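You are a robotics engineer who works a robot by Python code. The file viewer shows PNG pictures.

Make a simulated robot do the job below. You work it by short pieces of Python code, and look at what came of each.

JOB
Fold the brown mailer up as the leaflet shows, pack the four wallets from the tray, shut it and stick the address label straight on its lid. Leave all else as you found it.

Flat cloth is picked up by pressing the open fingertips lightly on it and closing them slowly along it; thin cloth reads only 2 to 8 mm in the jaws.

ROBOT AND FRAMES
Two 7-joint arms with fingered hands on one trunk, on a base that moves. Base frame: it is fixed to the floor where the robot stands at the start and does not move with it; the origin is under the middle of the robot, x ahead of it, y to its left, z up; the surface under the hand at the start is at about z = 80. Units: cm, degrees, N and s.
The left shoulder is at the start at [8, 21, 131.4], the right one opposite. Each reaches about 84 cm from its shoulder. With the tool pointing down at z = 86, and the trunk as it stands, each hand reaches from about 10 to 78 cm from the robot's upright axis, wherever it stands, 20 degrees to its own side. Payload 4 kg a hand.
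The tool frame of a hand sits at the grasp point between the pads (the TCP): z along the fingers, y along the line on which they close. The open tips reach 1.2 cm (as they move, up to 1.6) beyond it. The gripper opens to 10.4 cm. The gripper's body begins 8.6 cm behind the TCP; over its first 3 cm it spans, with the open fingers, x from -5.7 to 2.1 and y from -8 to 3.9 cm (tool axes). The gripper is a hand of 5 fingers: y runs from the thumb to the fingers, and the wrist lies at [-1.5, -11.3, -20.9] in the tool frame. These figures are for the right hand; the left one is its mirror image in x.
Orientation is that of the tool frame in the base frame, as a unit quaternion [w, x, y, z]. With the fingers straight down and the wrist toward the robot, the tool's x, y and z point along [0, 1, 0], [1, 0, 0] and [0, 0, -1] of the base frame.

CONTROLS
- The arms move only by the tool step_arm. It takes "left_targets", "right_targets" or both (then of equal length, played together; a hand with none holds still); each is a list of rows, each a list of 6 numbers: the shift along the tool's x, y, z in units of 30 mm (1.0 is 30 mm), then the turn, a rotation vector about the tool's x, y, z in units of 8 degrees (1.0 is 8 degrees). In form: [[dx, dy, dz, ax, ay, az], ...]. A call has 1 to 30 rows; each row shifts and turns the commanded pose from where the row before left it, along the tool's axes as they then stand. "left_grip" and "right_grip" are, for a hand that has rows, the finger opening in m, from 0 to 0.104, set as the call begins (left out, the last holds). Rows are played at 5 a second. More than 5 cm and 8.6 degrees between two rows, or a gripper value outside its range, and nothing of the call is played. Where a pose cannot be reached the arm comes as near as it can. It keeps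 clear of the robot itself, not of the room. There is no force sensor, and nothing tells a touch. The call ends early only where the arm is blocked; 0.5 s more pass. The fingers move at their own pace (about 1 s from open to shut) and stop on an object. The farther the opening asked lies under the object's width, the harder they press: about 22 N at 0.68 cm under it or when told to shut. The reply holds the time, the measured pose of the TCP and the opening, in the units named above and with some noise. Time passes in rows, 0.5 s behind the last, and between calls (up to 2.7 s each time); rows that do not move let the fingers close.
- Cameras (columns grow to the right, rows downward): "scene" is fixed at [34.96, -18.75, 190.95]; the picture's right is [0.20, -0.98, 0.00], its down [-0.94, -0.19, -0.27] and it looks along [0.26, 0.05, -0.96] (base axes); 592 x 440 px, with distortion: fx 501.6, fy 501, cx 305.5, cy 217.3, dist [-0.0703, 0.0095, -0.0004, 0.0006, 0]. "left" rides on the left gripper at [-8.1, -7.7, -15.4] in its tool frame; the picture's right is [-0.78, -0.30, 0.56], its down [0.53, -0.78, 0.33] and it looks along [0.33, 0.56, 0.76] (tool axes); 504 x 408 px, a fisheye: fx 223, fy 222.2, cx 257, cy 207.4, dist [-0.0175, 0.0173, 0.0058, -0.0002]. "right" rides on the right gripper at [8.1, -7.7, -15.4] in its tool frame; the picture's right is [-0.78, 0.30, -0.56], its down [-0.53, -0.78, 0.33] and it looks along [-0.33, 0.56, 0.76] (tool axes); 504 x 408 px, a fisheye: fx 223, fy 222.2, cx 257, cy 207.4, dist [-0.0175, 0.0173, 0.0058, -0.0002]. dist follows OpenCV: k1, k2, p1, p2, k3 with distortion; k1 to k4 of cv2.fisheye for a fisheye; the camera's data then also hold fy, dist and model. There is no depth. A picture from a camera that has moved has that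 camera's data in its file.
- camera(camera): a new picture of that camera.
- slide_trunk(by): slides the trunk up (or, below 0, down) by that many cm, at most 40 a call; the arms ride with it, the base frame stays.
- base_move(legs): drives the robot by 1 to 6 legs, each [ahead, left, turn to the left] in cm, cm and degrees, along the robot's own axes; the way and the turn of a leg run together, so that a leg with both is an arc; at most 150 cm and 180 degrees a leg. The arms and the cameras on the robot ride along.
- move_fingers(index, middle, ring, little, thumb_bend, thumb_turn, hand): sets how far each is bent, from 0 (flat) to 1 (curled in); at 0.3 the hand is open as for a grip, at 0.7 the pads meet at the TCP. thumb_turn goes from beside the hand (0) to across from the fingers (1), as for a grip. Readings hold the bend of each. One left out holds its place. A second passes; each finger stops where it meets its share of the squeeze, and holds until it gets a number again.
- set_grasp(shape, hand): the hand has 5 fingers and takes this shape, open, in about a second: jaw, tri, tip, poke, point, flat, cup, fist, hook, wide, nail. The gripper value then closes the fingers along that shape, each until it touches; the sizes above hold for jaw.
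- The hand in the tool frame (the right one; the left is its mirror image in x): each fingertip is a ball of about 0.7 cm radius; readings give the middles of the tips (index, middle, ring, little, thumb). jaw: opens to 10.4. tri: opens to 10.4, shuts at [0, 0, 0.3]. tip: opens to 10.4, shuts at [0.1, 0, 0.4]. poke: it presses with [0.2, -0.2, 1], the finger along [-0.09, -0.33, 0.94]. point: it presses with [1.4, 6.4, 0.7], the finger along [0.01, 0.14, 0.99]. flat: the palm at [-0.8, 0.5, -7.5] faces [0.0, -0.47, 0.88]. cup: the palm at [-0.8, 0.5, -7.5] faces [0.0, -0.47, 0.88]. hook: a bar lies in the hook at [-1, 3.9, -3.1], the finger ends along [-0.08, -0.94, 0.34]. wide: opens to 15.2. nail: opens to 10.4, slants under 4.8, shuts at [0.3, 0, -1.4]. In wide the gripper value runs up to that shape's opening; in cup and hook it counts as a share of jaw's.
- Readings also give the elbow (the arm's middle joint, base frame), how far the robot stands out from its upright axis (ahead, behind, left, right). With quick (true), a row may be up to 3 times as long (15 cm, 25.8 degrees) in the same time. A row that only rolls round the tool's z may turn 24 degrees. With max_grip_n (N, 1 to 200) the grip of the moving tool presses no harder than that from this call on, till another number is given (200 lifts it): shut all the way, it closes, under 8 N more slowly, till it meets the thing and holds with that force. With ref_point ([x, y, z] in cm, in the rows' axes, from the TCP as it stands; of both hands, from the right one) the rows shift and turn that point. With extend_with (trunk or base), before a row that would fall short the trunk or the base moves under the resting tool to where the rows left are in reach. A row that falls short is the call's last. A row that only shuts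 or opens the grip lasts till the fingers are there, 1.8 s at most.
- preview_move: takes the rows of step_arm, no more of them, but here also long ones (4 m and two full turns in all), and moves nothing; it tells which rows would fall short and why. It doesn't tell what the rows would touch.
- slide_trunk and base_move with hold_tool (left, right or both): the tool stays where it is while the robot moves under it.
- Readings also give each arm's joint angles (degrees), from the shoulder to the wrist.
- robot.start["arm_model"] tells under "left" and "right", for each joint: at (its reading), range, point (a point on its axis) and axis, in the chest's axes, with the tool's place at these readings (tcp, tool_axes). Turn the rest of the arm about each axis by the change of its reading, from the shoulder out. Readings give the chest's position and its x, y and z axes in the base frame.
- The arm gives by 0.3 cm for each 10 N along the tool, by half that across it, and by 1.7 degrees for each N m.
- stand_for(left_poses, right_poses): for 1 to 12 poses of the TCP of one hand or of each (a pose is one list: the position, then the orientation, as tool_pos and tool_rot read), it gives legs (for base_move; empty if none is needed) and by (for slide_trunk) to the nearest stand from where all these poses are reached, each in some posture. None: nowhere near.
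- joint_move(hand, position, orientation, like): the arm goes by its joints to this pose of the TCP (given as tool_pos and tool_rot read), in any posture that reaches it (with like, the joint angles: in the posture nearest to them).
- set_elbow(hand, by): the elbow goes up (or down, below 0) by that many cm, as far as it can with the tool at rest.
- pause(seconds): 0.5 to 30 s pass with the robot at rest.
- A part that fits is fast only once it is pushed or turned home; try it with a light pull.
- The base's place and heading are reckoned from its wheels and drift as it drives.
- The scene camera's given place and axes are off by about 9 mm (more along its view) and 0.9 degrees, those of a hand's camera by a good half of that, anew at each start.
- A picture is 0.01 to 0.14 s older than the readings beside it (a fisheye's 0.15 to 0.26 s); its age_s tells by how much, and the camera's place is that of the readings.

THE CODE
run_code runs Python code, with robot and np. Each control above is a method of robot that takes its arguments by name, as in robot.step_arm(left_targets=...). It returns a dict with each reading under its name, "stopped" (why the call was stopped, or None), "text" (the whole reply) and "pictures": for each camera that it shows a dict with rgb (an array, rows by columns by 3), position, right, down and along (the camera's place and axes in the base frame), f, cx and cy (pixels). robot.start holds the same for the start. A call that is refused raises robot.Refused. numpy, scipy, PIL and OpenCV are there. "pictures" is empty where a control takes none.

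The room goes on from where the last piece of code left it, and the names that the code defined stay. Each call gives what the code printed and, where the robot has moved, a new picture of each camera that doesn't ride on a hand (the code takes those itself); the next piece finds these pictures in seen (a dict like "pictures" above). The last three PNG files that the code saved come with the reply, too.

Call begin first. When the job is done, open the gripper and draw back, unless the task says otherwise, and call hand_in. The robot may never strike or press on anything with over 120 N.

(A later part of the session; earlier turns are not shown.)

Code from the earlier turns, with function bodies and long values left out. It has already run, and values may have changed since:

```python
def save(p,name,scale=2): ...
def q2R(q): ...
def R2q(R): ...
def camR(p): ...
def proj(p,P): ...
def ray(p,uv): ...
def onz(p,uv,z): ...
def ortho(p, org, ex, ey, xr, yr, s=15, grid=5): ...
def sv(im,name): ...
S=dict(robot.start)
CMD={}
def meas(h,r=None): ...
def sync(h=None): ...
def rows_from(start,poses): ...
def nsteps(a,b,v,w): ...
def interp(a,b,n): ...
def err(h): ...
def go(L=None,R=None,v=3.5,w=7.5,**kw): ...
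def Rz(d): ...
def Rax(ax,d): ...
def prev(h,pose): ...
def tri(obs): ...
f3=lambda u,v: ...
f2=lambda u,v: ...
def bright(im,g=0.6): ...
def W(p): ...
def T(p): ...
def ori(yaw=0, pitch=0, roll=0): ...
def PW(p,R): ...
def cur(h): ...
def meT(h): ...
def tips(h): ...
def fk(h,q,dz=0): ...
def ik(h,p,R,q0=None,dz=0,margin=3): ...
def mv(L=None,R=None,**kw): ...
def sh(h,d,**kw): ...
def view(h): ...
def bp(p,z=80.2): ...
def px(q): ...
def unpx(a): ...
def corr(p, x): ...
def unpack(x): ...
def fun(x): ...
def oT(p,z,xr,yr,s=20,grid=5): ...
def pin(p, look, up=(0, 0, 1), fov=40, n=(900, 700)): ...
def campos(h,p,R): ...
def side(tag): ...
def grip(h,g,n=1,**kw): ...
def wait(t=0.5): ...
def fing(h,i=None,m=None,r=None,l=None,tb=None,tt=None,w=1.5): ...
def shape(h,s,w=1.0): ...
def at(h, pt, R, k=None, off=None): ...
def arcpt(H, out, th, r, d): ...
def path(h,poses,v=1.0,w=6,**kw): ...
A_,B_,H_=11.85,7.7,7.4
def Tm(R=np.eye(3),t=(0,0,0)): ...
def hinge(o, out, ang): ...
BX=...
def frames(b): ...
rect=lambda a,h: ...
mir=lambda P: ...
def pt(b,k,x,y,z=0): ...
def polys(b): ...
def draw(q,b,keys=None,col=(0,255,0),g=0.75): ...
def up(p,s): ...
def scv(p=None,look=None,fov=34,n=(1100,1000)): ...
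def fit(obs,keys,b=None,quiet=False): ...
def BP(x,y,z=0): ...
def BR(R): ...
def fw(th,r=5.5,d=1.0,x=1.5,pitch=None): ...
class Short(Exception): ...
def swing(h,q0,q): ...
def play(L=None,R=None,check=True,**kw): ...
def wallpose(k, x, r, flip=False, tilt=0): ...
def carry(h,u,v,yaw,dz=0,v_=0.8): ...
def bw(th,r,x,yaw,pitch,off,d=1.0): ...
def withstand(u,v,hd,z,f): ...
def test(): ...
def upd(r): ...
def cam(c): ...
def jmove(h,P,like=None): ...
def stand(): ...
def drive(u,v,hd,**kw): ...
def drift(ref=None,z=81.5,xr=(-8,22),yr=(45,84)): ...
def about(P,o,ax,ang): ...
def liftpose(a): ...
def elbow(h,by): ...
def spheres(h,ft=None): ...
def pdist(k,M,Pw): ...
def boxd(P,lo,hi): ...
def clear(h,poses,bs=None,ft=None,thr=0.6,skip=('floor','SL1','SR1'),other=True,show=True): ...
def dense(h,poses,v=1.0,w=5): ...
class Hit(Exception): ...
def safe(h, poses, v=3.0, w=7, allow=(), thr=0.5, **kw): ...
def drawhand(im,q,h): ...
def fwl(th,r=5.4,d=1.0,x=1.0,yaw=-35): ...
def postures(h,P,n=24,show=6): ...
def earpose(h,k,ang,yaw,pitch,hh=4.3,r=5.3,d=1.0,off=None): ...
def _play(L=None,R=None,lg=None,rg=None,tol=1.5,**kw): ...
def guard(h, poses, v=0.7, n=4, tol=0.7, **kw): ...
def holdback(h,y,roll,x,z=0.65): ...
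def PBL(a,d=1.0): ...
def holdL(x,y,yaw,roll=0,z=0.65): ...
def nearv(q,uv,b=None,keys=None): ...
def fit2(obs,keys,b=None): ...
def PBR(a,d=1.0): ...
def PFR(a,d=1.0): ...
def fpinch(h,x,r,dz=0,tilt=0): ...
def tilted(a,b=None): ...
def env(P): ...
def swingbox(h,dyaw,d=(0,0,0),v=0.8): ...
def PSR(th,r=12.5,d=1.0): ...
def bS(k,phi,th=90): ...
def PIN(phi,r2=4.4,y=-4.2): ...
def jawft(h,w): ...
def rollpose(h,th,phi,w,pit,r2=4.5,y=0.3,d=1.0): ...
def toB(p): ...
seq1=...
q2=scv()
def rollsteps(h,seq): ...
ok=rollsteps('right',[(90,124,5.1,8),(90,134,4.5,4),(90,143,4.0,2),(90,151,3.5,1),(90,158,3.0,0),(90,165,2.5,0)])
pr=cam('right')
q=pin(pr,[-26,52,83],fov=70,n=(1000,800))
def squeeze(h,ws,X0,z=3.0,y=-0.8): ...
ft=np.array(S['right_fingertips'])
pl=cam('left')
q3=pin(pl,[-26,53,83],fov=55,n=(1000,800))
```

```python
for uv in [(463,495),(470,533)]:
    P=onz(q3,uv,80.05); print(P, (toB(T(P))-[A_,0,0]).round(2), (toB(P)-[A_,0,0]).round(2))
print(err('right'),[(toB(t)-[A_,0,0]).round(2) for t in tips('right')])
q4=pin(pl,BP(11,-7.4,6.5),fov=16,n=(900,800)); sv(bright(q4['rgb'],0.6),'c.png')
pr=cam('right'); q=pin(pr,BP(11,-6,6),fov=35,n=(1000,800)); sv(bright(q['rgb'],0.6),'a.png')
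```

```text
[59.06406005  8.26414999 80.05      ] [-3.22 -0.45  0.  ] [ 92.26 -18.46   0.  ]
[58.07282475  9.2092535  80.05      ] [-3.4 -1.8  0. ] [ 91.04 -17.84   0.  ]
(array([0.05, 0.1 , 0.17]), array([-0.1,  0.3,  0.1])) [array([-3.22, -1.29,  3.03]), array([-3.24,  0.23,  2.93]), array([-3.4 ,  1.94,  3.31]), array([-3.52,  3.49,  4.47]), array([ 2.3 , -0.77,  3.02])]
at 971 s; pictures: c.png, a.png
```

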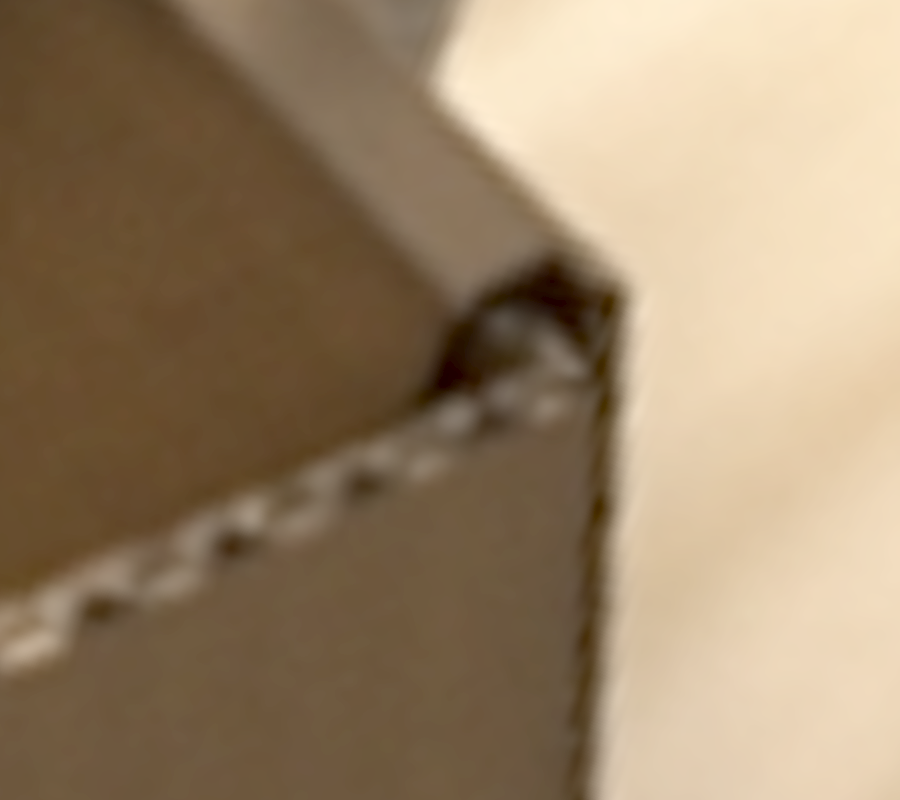

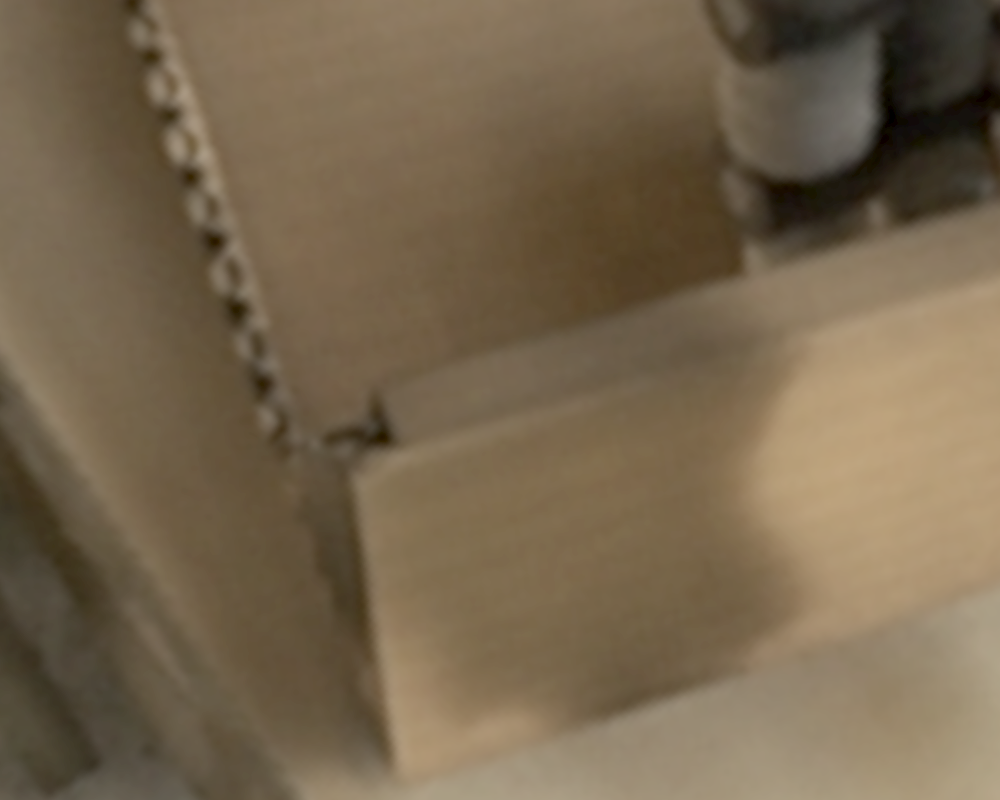

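```python
Rq=BR(ori(90,0))
path('right',[(BP(A_-1.0,-0.8,3.3),Rq),(BP(A_-1.5,-0.8,2.3),Rq)],v=0.4)
print(err('right'))
for w,z in ((3.3,2.3),(2.7,2.35),(2.2,2.45),(1.7,2.55),(1.2,2.6)):
    squeeze('right',[w],0.15,z=z)
grip('right',0.0,n=3); wait(1.0); ft=np.array(S['right_fingertips']); print(ft[:,1],'gap',ft[1,1]-ft[4,1]-1.4,err('right'),err('left'))
pl=cam('left'); q3=pin(pl,[-26,53,83],fov=55,n=(1000,800)); sv(draw(q3,bS('SR',180),keys=['SR','SR2']),'c.png')
```

```text
(array([0.07, 0.13, 0.06]), array([-0.1,  0.3,  0.1]))
3.3 (array([ 0.17,  0.07, -0.04]), array([-0.1,  0.1,  0.2])) [ 2.2   2.19  2.07  1.86 -2.16] gap 2.95
2.7 (array([0.02, 0.01, 0.06]), array([-0.1,  0.1,  0.2])) [ 2.2   2.09  2.07  2.29 -2.16] gap 2.85
2.2 (array([0.13, 0.16, 0.09]), array([-0.1,  0. ,  0.3])) [ 2.04  2.    1.84  1.7  -1.63] gap 2.23
1.7 (array([0.04, 0.08, 0.07]), array([-0.1,  0. ,  0.2])) [ 1.75  1.75  1.75  1.45 -1.41] gap 1.76
1.2 (array([-0.1 ,  0.06,  0.12]), array([-0.1,  0.1,  0.3])) [ 1.48  1.53  1.38  1.21 -1.08] gap 1.21
[ 1.1   1.19  1.12  1.03 -0.81] gap 0.6000000000000001 (array([0.04, 0.01, 0.  ]), array([-0. ,  0.3,  0.1])) (array([ 0.08, -0.18,  0.42]), array([-0.3, -0.2,  0.3]))
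at 983 s; pictures: scene, c.png
```

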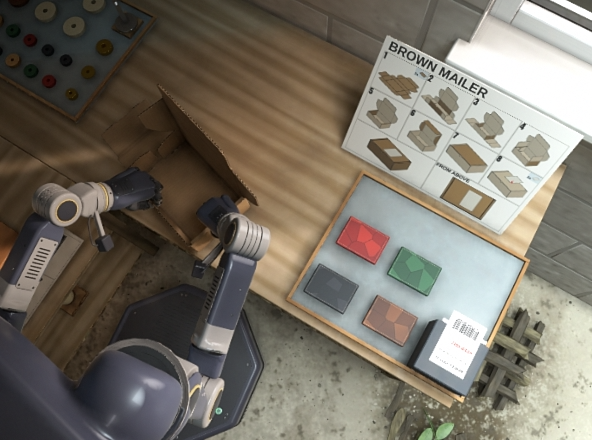

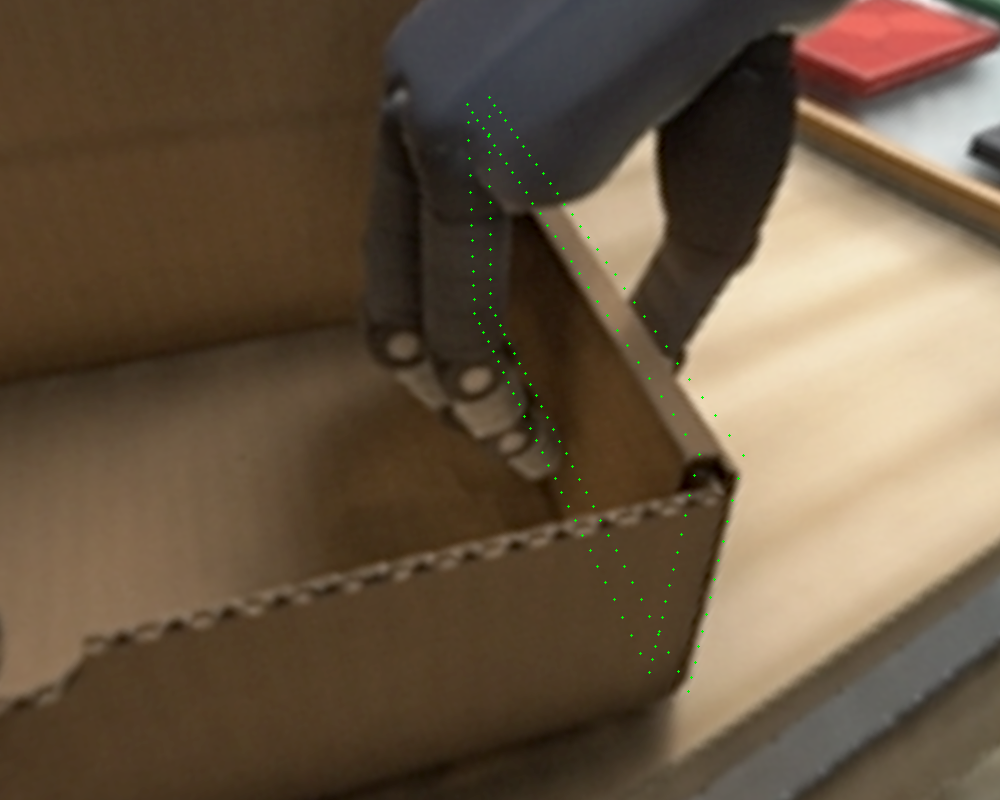

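```python
wait(1); grip('right',0.05); wait(1.5)
pl=cam('left'); q3=pin(pl,[-26,53,83],fov=55,n=(1000,800)); sv(draw(q3,bS('SR',180),keys=['SR','SR2']),'c.png')
print(err('right'),S['right_fingertips'])
```

```text
(array([ 0.01, -0.05,  0.04]), array([-0. ,  0.3,  0.1])) [[0.56, 3.2, 0.37], [-1.07, 3.21, 0.48], [-2.75, 3.19, -0.02], [-4.24, 3.36, -1.28], [0.0, -3.31, 0.38]]
at 987 s; pictures: scene, c.png
```

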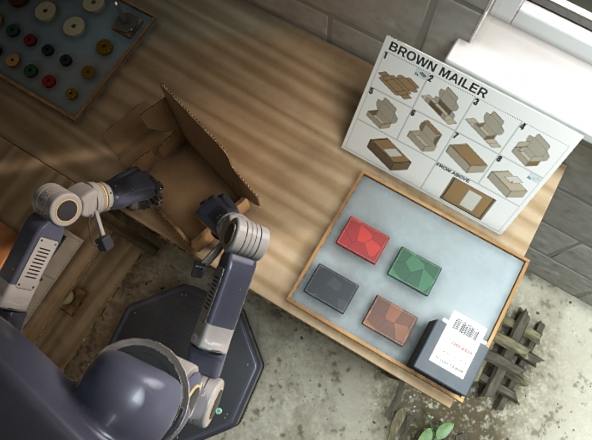

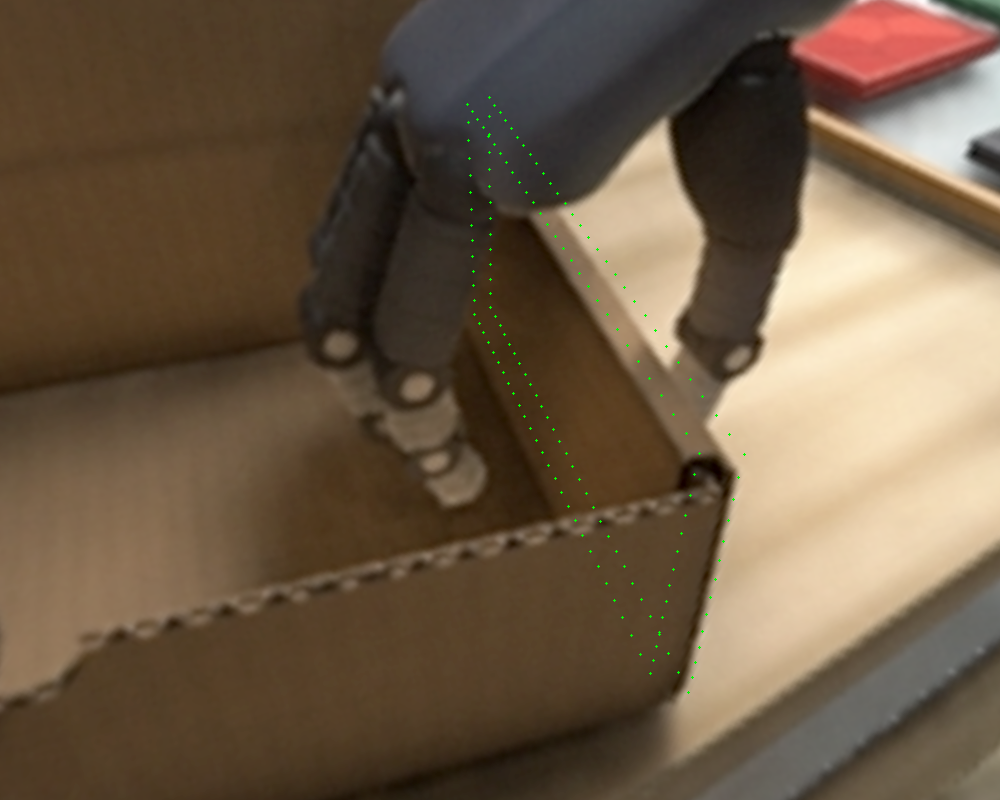

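```python
BX.update(bS('SR',180)); BX.update(FR=90,BR=90,F=88)
p,R=cur('right'); path('right',[(p+[0,0,8.5],R)],v=1.5)
wait(1)
pl=cam('left'); q3=pin(pl,[-27,54,83],fov=60,n=(1000,800)); sv(bright(q3['rgb'],0.7),'c.png')
q2=scv(); sv(draw(q2,BX),'b.png')
pr=cam('right'); q=pin(pr,[-32,55,85],fov=80,n=(1000,800)); sv(draw(q,BX),'a.png')
```

```text
at 989 s; pictures: scene, c.png, b.png, a.png
```

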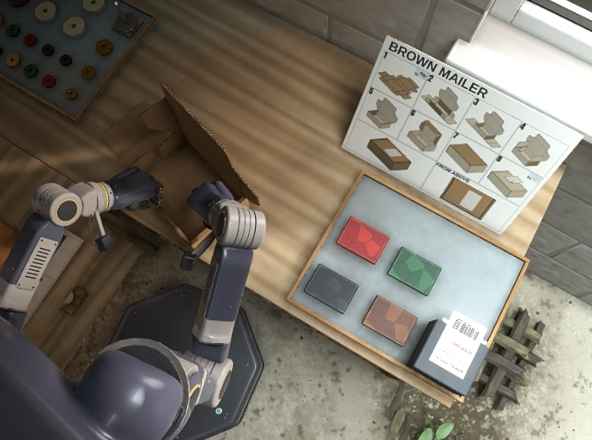

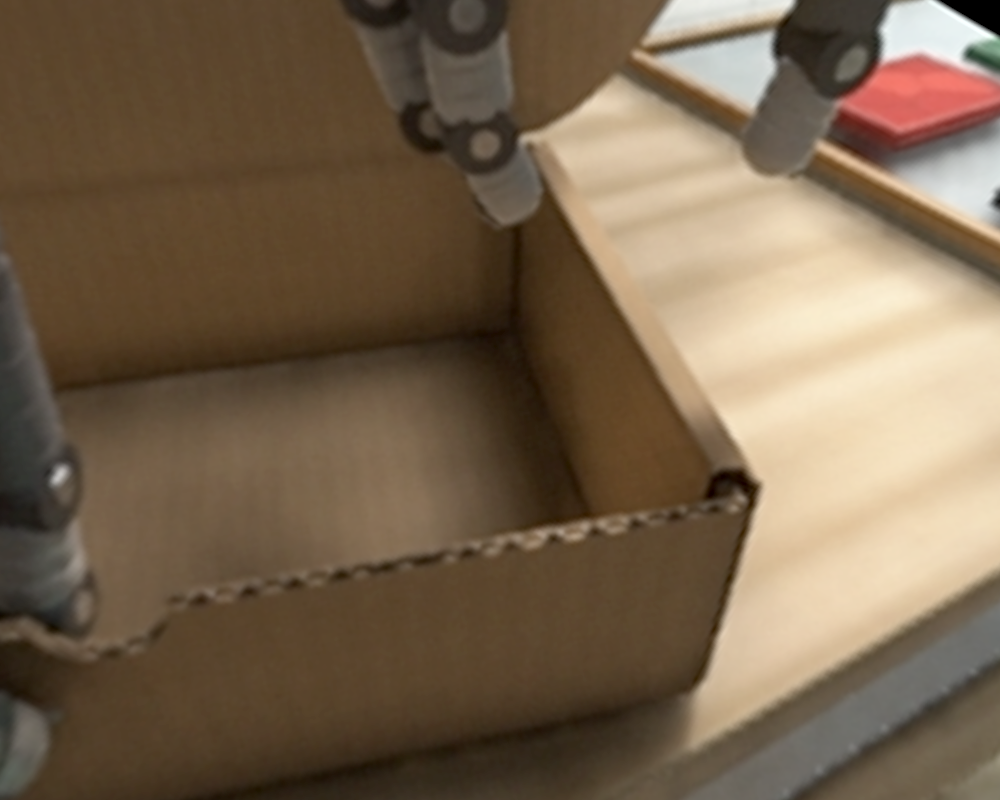

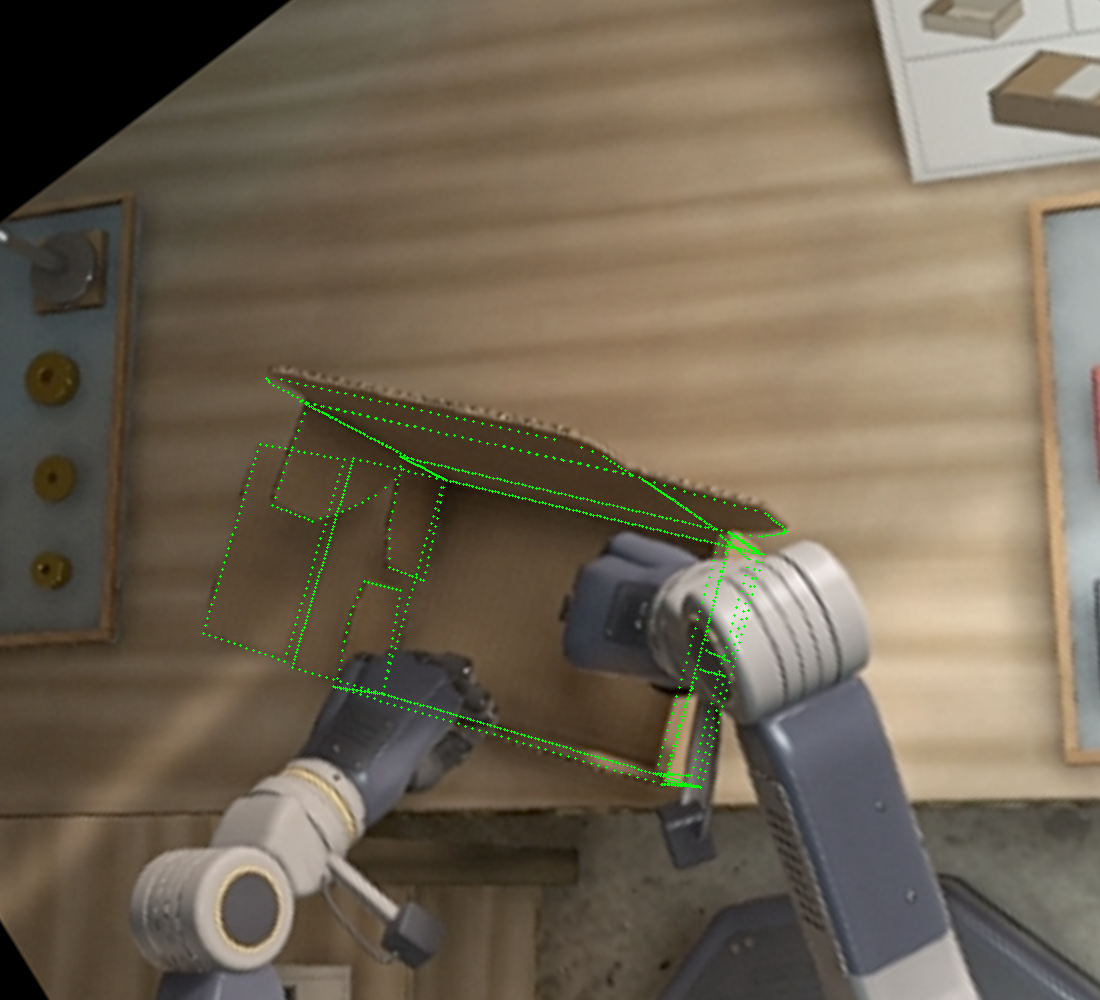

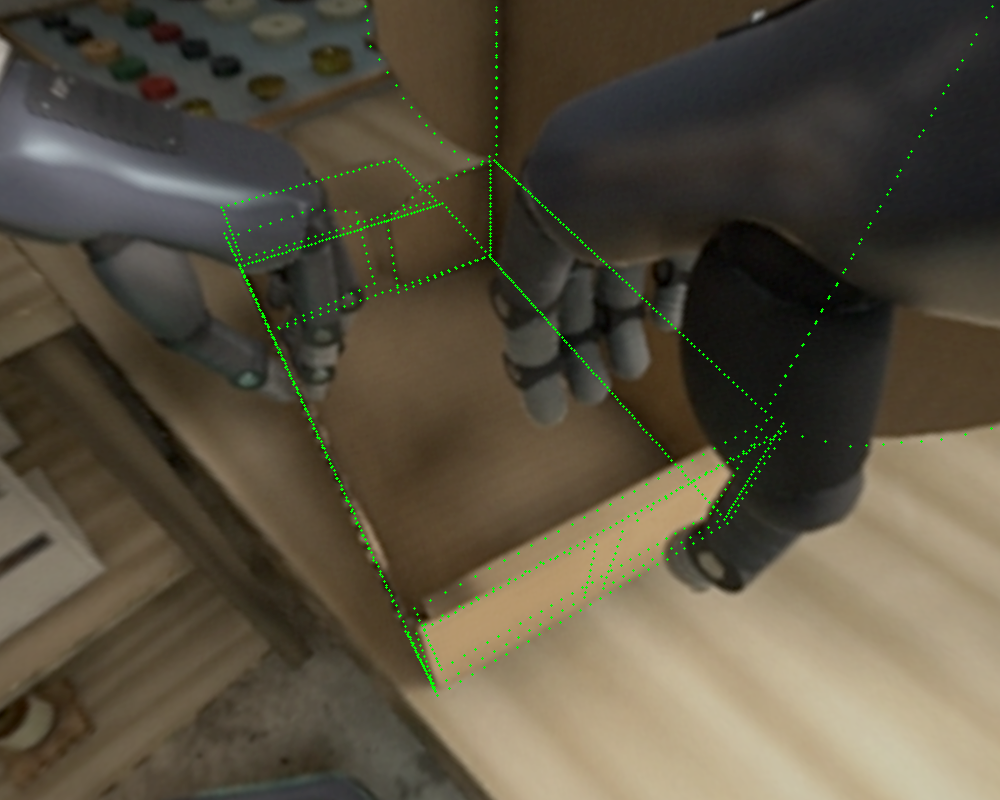

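```python
p,R=cur('right')
safe('right',[(p+[2,-2,4],R),(np.array([0,46,100.]),ori(40,10))],v=3)
sh('left',[0,0,0.7])
swingbox('left',0-BX['yaw'],np.array([13,0.5,0]),v=1.2)
sh('left',[0,0,-0.3]); wait(0.5)
grip('left',0.04); wait(1.5)
p,R=cur('left'); path('left',[(p+[0,0,6],R)],v=1.5)
print(S['left_joint angles'],S['right_joint angles'])
q2=scv(); sv(draw(q2,BX),'b.png')
pl=cam('left'); q3=pin(pl,[-20,56,85],fov=80,n=(1000,800)); sv(draw(q3,BX),'c.png')
pr=cam('right'); q=pin(pr,[-22,56,87],fov=80,n=(1000,800)); sv(draw(q,BX),'a.png')
```

```text
[52.2, -24.5, -92.2, 111.6, -36.4, -69.6, 14.1] [7.8, 96.4, 114.5, 126.3, -71.0, -112.7, -168.1]
at 1004 s; pictures: scene, b.png, c.png, a.png
```

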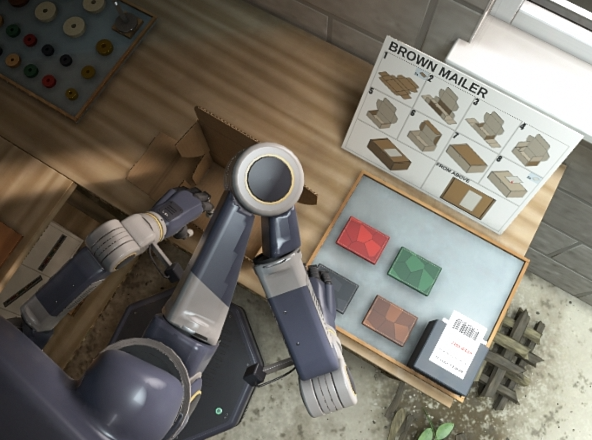

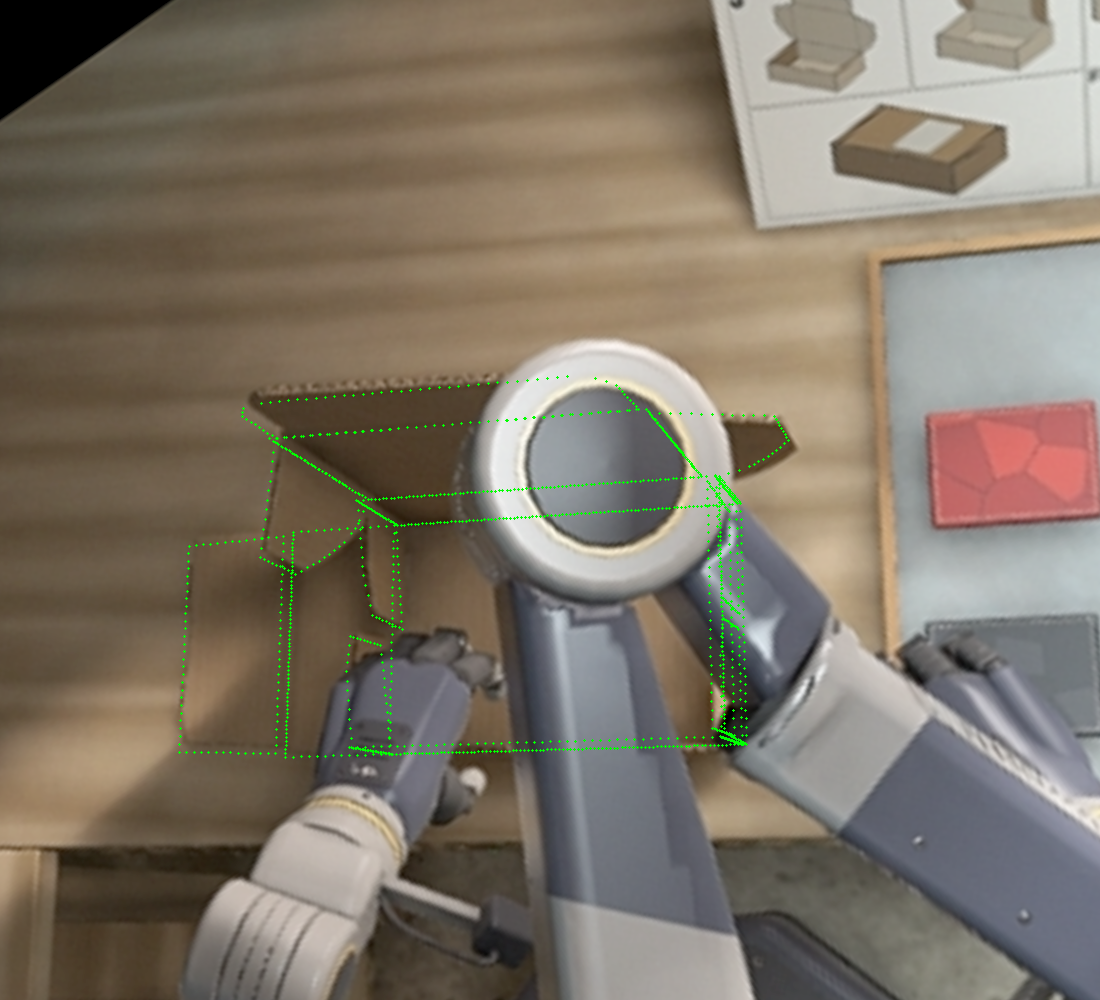

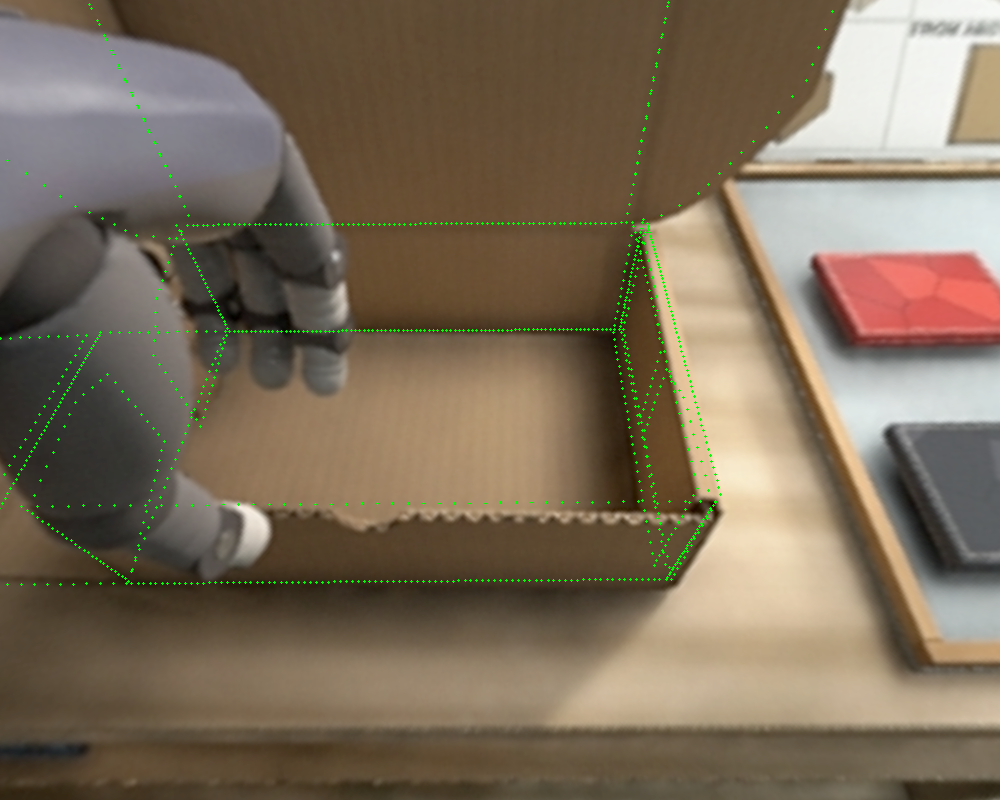

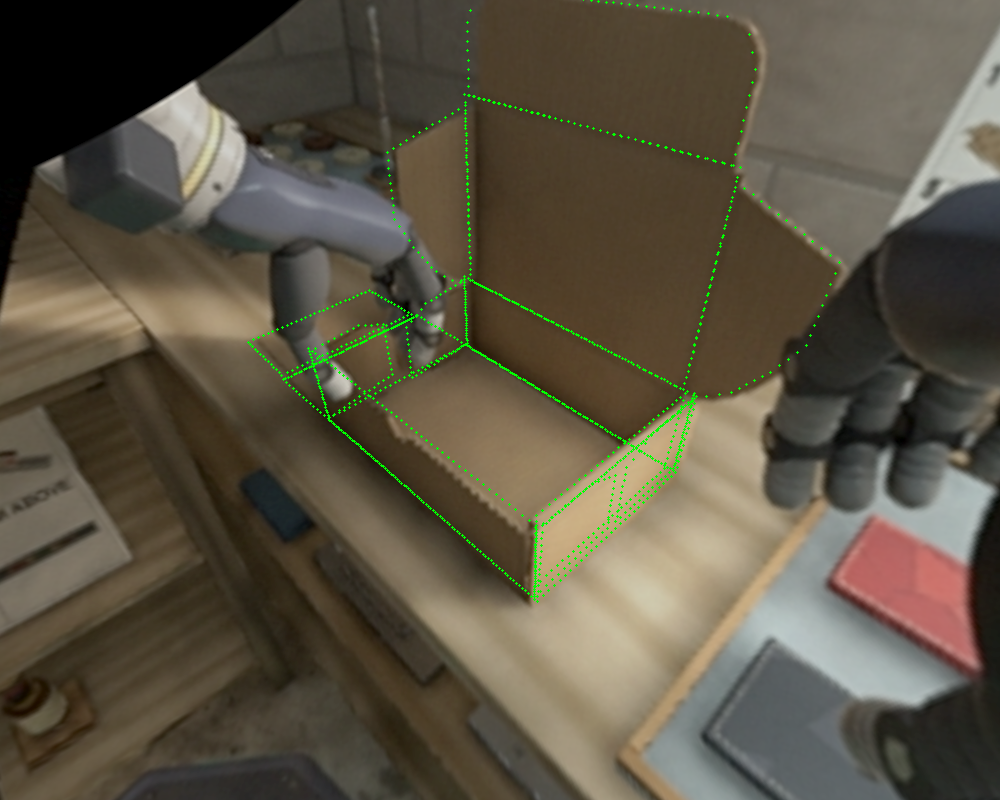

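```python
p,R=cur('left')
safe('left',[(p+[-2,-3,3],R),(np.array([-48,46,95.]),ori(-30,20))],v=3)
print(S['left_joint angles'],T(S['right_elbow']).round(1),T(S['chest position']))
PRa=(np.array([-8,52,98.]),ori(25,15))
o=postures('right',PRa)
q0=np.array(S['right_joint angles']); 
for oo in o[:1]: swing('right',q0,oo[1])
```

```text
[20.5, -22.7, 5.5, 130.6, 51.9, -77.8, -59.0] [ -9.9  54.4 130.3] [-28.23124064  14.24840372 126.27      ]
12 [  95.   98. -133.  135.  -13.  -22.   93.] [ 21.  24. 132.] 50
9 [-56. -57.  62. 135.  50. -44.  -2.] [ 14.  11. 111.] 42
3 [-29.  80. 123. 135. 161. 110.  51.] [-27.  47. 122.] 33
[  0.  46. 100.] [  1.  33. 114.] [-10.  54. 130.] [ 11.  36. 119.]
[ 20.  39. 109.] [  7.  34. 121.] [ -4.  54. 130.] [ 14.  30. 130.]
[ 30.  28. 127.] [ 12.  34. 131.] [  2.  53. 129.] [ 10.  26. 140.]
[ 25.  21. 149.] [ 11.  33. 144.] [  8.  50. 128.] [  2.  26. 146.]
[  8.  26. 165.] [  0.  39. 153.] [ 13.  46. 128.] [ -6.  31. 147.]
[ -9.  44. 165.] [-11.  49. 147.] [ 17.  40. 129.] [-10.  38. 142.]
[-16.  62. 147.] [-14.  54. 130.] [ 20.  35. 130.] [ -9.  44. 133.]
[-12.  66. 119.] [-12.  47. 115.] [ 21.  29. 131.] [ -4.  44. 124.]
[-8. 52. 98.] [-11.  38. 111.] [ 21.  24. 132.] [  0.  38. 115.]
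at 1006 s; pictures: scene
```

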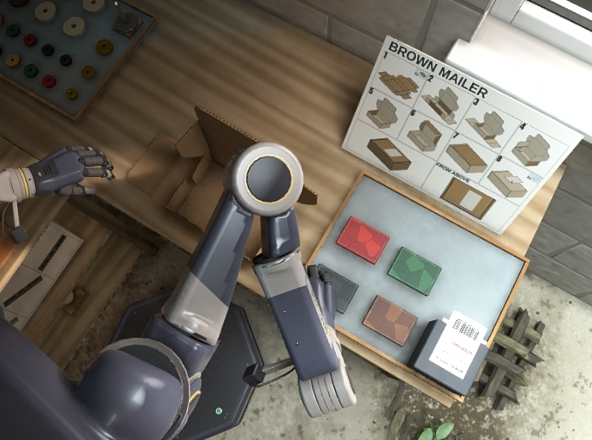

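```python
q0=np.array(S['right_joint angles'])
for P in [(np.array([0,62,100.]),ori(40,20)),(np.array([5,60,102.]),ori(10,45)),(np.array([-3,62,99.]),ori(60,20))]:
    q_,e_,pts=ik('right',*P,q0=np.array([20,-10,10,105,60,-85,-70.])); print(P[0],q_.round(0),round(e_,2),pts[3].round(0))
    swing('right',q0,q_)
```

```text
[  0.  62. 100.] [  35.   21.   15.  103.   53. -104.  -59.] 0.0 [-5. 33. 98.]
[  0.  46. 100.] [  1.  33. 114.] [-10.  54. 130.] [ 11.  36. 119.]
[ 11.  46. 100.] [  5.  34. 114.] [ -8.  54. 125.] [ 14.  34. 121.]
[ 20.  46. 103.] [  9.  36. 115.] [ -7.  54. 120.] [ 16.  34. 124.]
[ 25.  48. 107.] [ 12.  38. 116.] [ -5.  52. 115.] [ 17.  35. 126.]
[ 27.  52. 111.] [ 13.  40. 117.] [ -4.  49. 110.] [ 18.  37. 127.]
[ 24.  57. 111.] [ 12.  43. 117.] [ -3.  46. 106.] [ 18.  40. 127.]
[ 19.  61. 109.] [ 10.  46. 116.] [ -3.  42. 102.] [ 17.  44. 125.]
[ 10.  63. 104.] [  6.  47. 114.] [ -4.  37. 100.] [ 15.  47. 121.]
[ -0.  62. 100.] [  2.  47. 112.] [-5. 33. 98.] [ 13.  49. 116.]
[  5.  60. 102.] [ 36.  -5.  24. 115.  74. -67. -64.] 0.0 [-11.  21.  97.]
[  0.  46. 100.] [  1.  33. 114.] [-10.  54. 130.] [ 11.  36. 119.]
[12. 43. 99.] [  4.  33. 112.] [ -8.  54. 123.] [ 13.  33. 120.]
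[ 23.  41. 101.] [  9.  34. 112.] [ -7.  53. 117.] [ 15.  32. 122.]
[ 30.  42. 106.] [ 13.  35. 112.] [ -5.  50. 110.] [ 16.  32. 123.]
[ 32.  45. 110.] [ 15.  37. 112.] [ -5.  45. 105.] [ 16.  33. 123.]
[ 30.  51. 111.] [ 14.  40. 111.] [ -5.  40. 101.] [ 16.  35. 121.]
[ 24.  56. 109.] [ 11.  43. 109.] [-6. 33. 98.] [ 15.  37. 118.]
[ 15.  60. 105.] [  5.  44. 108.] [-8. 27. 96.] [ 13.  38. 114.]
[  5.  60. 102.] [ -0.  43. 107.] [-11.  21.  97.] [ 10.  38. 109.]
[-3. 62. 99.] [  37.   27.    8.   92.   59. -112.  -69.] 0.0 [-3. 35. 99.]
[  0.  46. 100.] [  1.  33. 114.] [-10.  54. 130.] [ 11.  36. 119.]
[ 12.  47. 101.] [  5.  35. 114.] [ -8.  54. 125.] [ 14.  35. 121.]
[ 20.  48. 105.] [ 10.  36. 115.] [ -6.  54. 121.] [ 17.  35. 124.]
[ 25.  51. 110.] [ 13.  39. 117.] [ -5.  52. 116.] [ 18.  37. 127.]
[ 26.  56. 112.] [ 14.  42. 118.] [ -3.  50. 111.] [ 19.  40. 129.]
[ 22.  61. 112.] [ 14.  45. 118.] [ -2.  47. 107.] [ 19.  43. 128.]
[ 16.  64. 109.] [ 11.  47. 116.] [ -2.  43. 104.] [ 18.  48. 126.]
[  7.  65. 104.] [  8.  49. 114.] [ -2.  39. 101.] [ 16.  52. 121.]
[-3. 62. 99.] [  4.  49. 111.] [-3. 35. 99.] [ 13.  54. 115.]
at 1006 s; pictures: none, as the robot has not moved
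```

```python
P=(np.array([8,60,102.]),ori(40,20))
q_,e_,pts=ik('right',*P,q0=np.array([35,21,15,103,53,-104,-59.])); print(q_.round(0),e_); swing('right',q0,q_)
try:
    jmove('right',P,like=q_)
except robot.Refused as e: print('refused',e)
print(T(S['right_elbow']).round(1))
```

```text
[  52.   30.    9.   94.   59. -112.  -63.] 0.000675115665673566
[  0.  46. 100.] [  1.  33. 114.] [-10.  54. 130.] [ 11.  36. 119.]
[ 12.  46. 101.] [  6.  34. 114.] [ -7.  54. 126.] [ 15.  34. 122.]
[ 22.  47. 105.] [ 10.  35. 116.] [ -4.  54. 121.] [ 17.  33. 125.]
[ 28.  48. 110.] [ 14.  37. 117.] [ -2.  52. 116.] [ 19.  34. 127.]
[ 29.  51. 114.] [ 16.  39. 119.] [  0.  49. 112.] [ 21.  35. 129.]
[ 28.  55. 114.] [ 16.  41. 119.] [  2.  46. 108.] [ 21.  38. 129.]
[ 23.  59. 111.] [ 15.  43. 118.] [  2.  42. 105.] [ 22.  41. 127.]
[ 17.  61. 107.] [ 13.  45. 116.] [  2.  38. 102.] [ 22.  45. 123.]
[  8.  60. 102.] [ 10.  45. 114.] [ 1. 34. 99.] [ 21.  47. 118.]
right [50.9, 30.3, 10.8, 94.6, 58.2, -113.0, -63.1] (array([-0.02,  0.02, -0.06]), array([-0. , -0.1,  0.1]))
[ 0.5 34.3 99.5]
at 1011 s; pictures: scene
```

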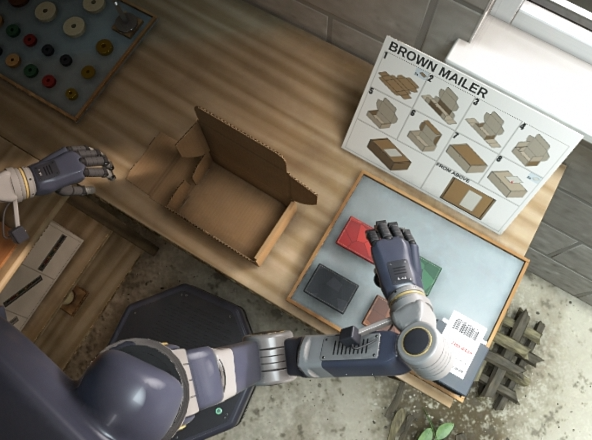

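```python
upd(robot.slide_trunk(by=4)); sync()
def chk(h,poses,v=4,w=10):
    q_=np.array(S[h+'_joint angles'],float); Q=[]
    for P in dense(h,poses,v,w):
        q_,e_,pts=ik(h,*P,q0=q_); Q.append(np.r_[q_,e_])
    Q=np.array(Q); print(h,'min',Q.min(0).round(0),'max',Q.max(0).round(1)); return Q
q2=scv(); 
pr=cam('right'); q=pin(pr,[-22,56,87],fov=60,n=(1000,800))
pl=cam('left'); q3=pin(pl,[-25,56,87],fov=70,n=(1000,800))
sv(draw(q2,BX),'b.png'); sv(draw(q,BX),'a.png'); sv(draw(q3,BX),'c.png')
A=fpinch('right',3.0,4.6,0,5); A=(A[0],Rz(3)@A[1])
way=[(np.array([-8,54,99.]),ori(20,20)),(A[0]+[0,0,7],A[1])]
chk('right',way+[A]); clear('right',dense('right',way+[A]))
```

```text
right min [  39.  -42.  -45.  104.  -17. -108.  -59.    0.] max [ 49.6  21.8   9.2 131.6  57.5 -38.8 -18.7   0. ]
clear right ok
at 1012 s; pictures: scene, b.png, a.png, c.png
```

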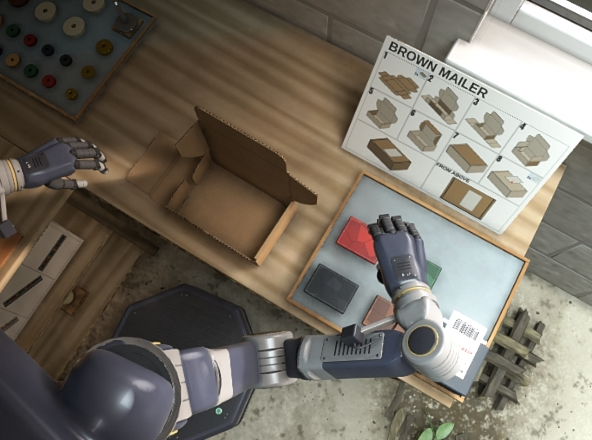

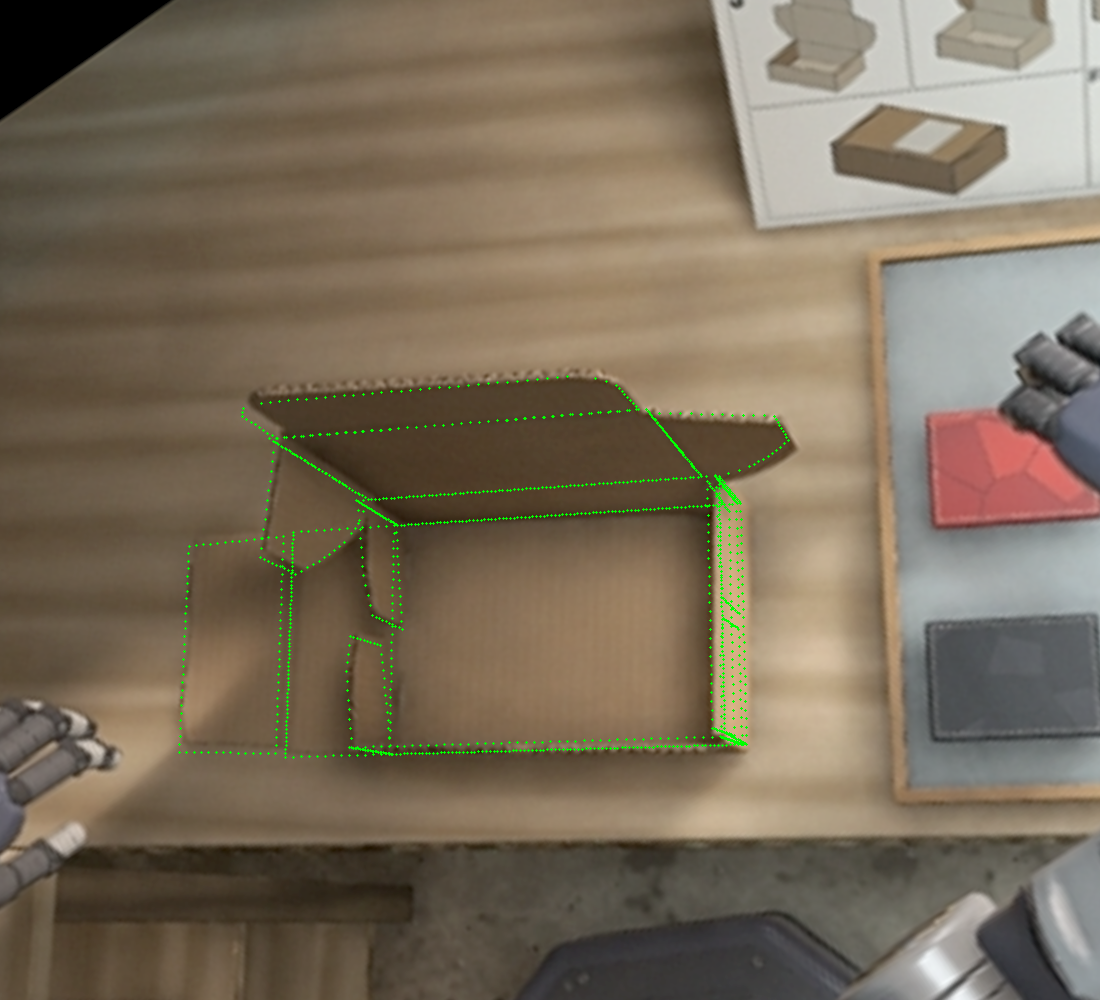

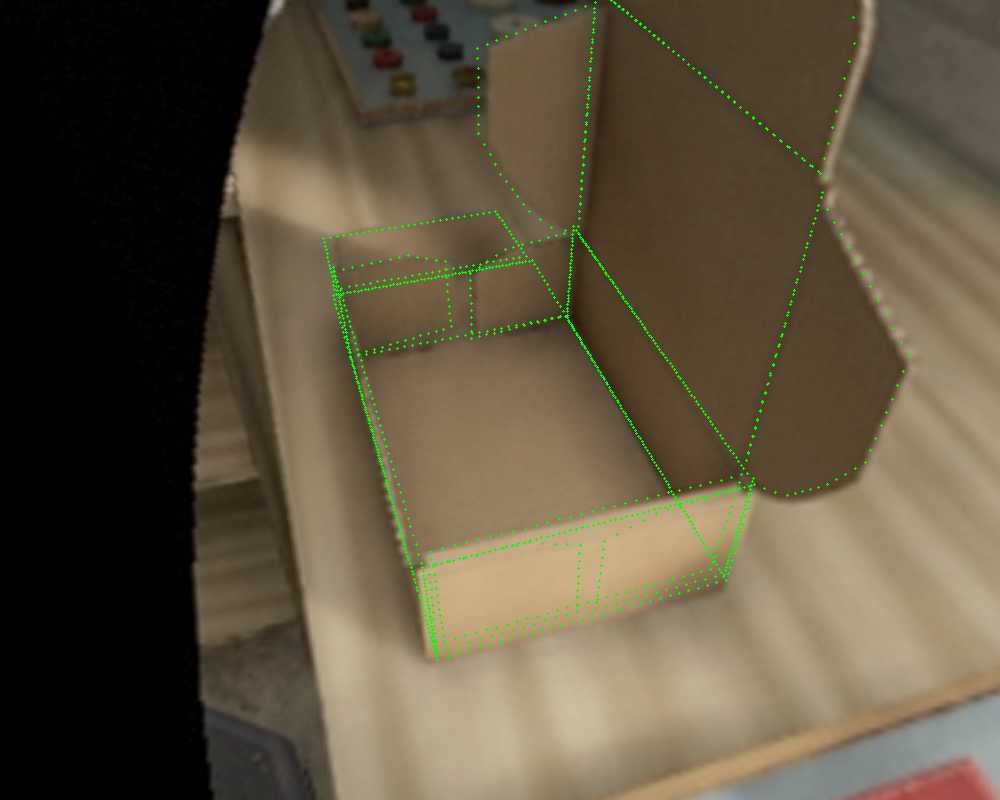

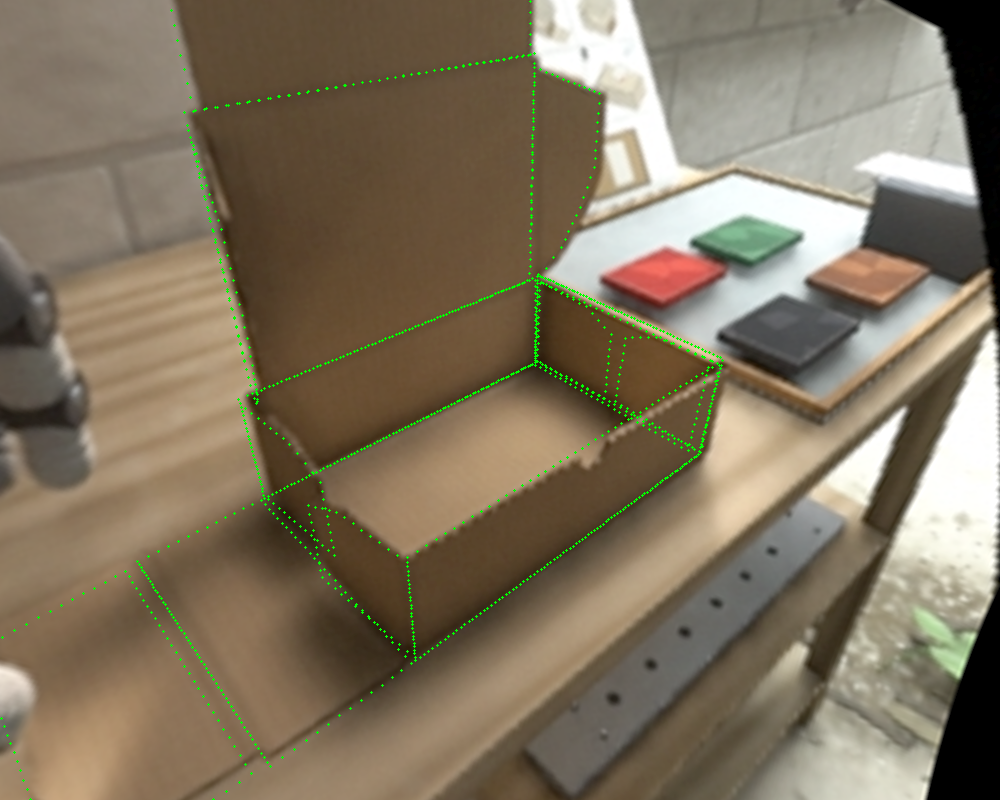

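```python
BX.update(yaw=-0.7,u=BX['u']+0.15,F=87)
grip('right',0.04)
A=fpinch('right',3.0,4.6,0,5); A=(A[0],Rz(3)@A[1])
safe('right',[(np.array([-8,54,99.]),ori(20,20)),(A[0]+[0,0,7],A[1])],v=3)
print(S['right_joint angles'])
safe('right',[A],v=1.5,thr=0.2)
grip('right',0.0); wait(1.5); print(err('right'))
sh('right',[0,0,0.3])
swingbox('right',20,np.array([0,0,0]),v=1.0)
sh('right',[0,0,-0.75]); wait(0.5)
print(err('right'),S['right_joint angles'])
q2=scv(); 
pl=cam('left'); q3=pin(pl,[-30,53,86],fov=80,n=(1000,800))
pr=cam('right'); q=pin(pr,[-32,54,86],fov=80,n=(1000,800))
sv(draw(q2,BX),'b.png'); sv(draw(q,BX),'a.png'); sv(draw(q3,BX),'c.png')
```

```text
[26.8, -32.8, -37.7, 124.4, -21.2, -54.8, 1.9]
(array([ 0.18, -0.25, -0.25]), array([ 0.1, -0.4, -0.1]))
(array([ 0.07, -0.09,  0.18]), array([-0.2, -0.2, -0.1])) [8.6, -26.7, -13.4, 112.1, 10.2, -46.3, -25.6]
at 1027 s; pictures: scene, b.png, a.png, c.png
```

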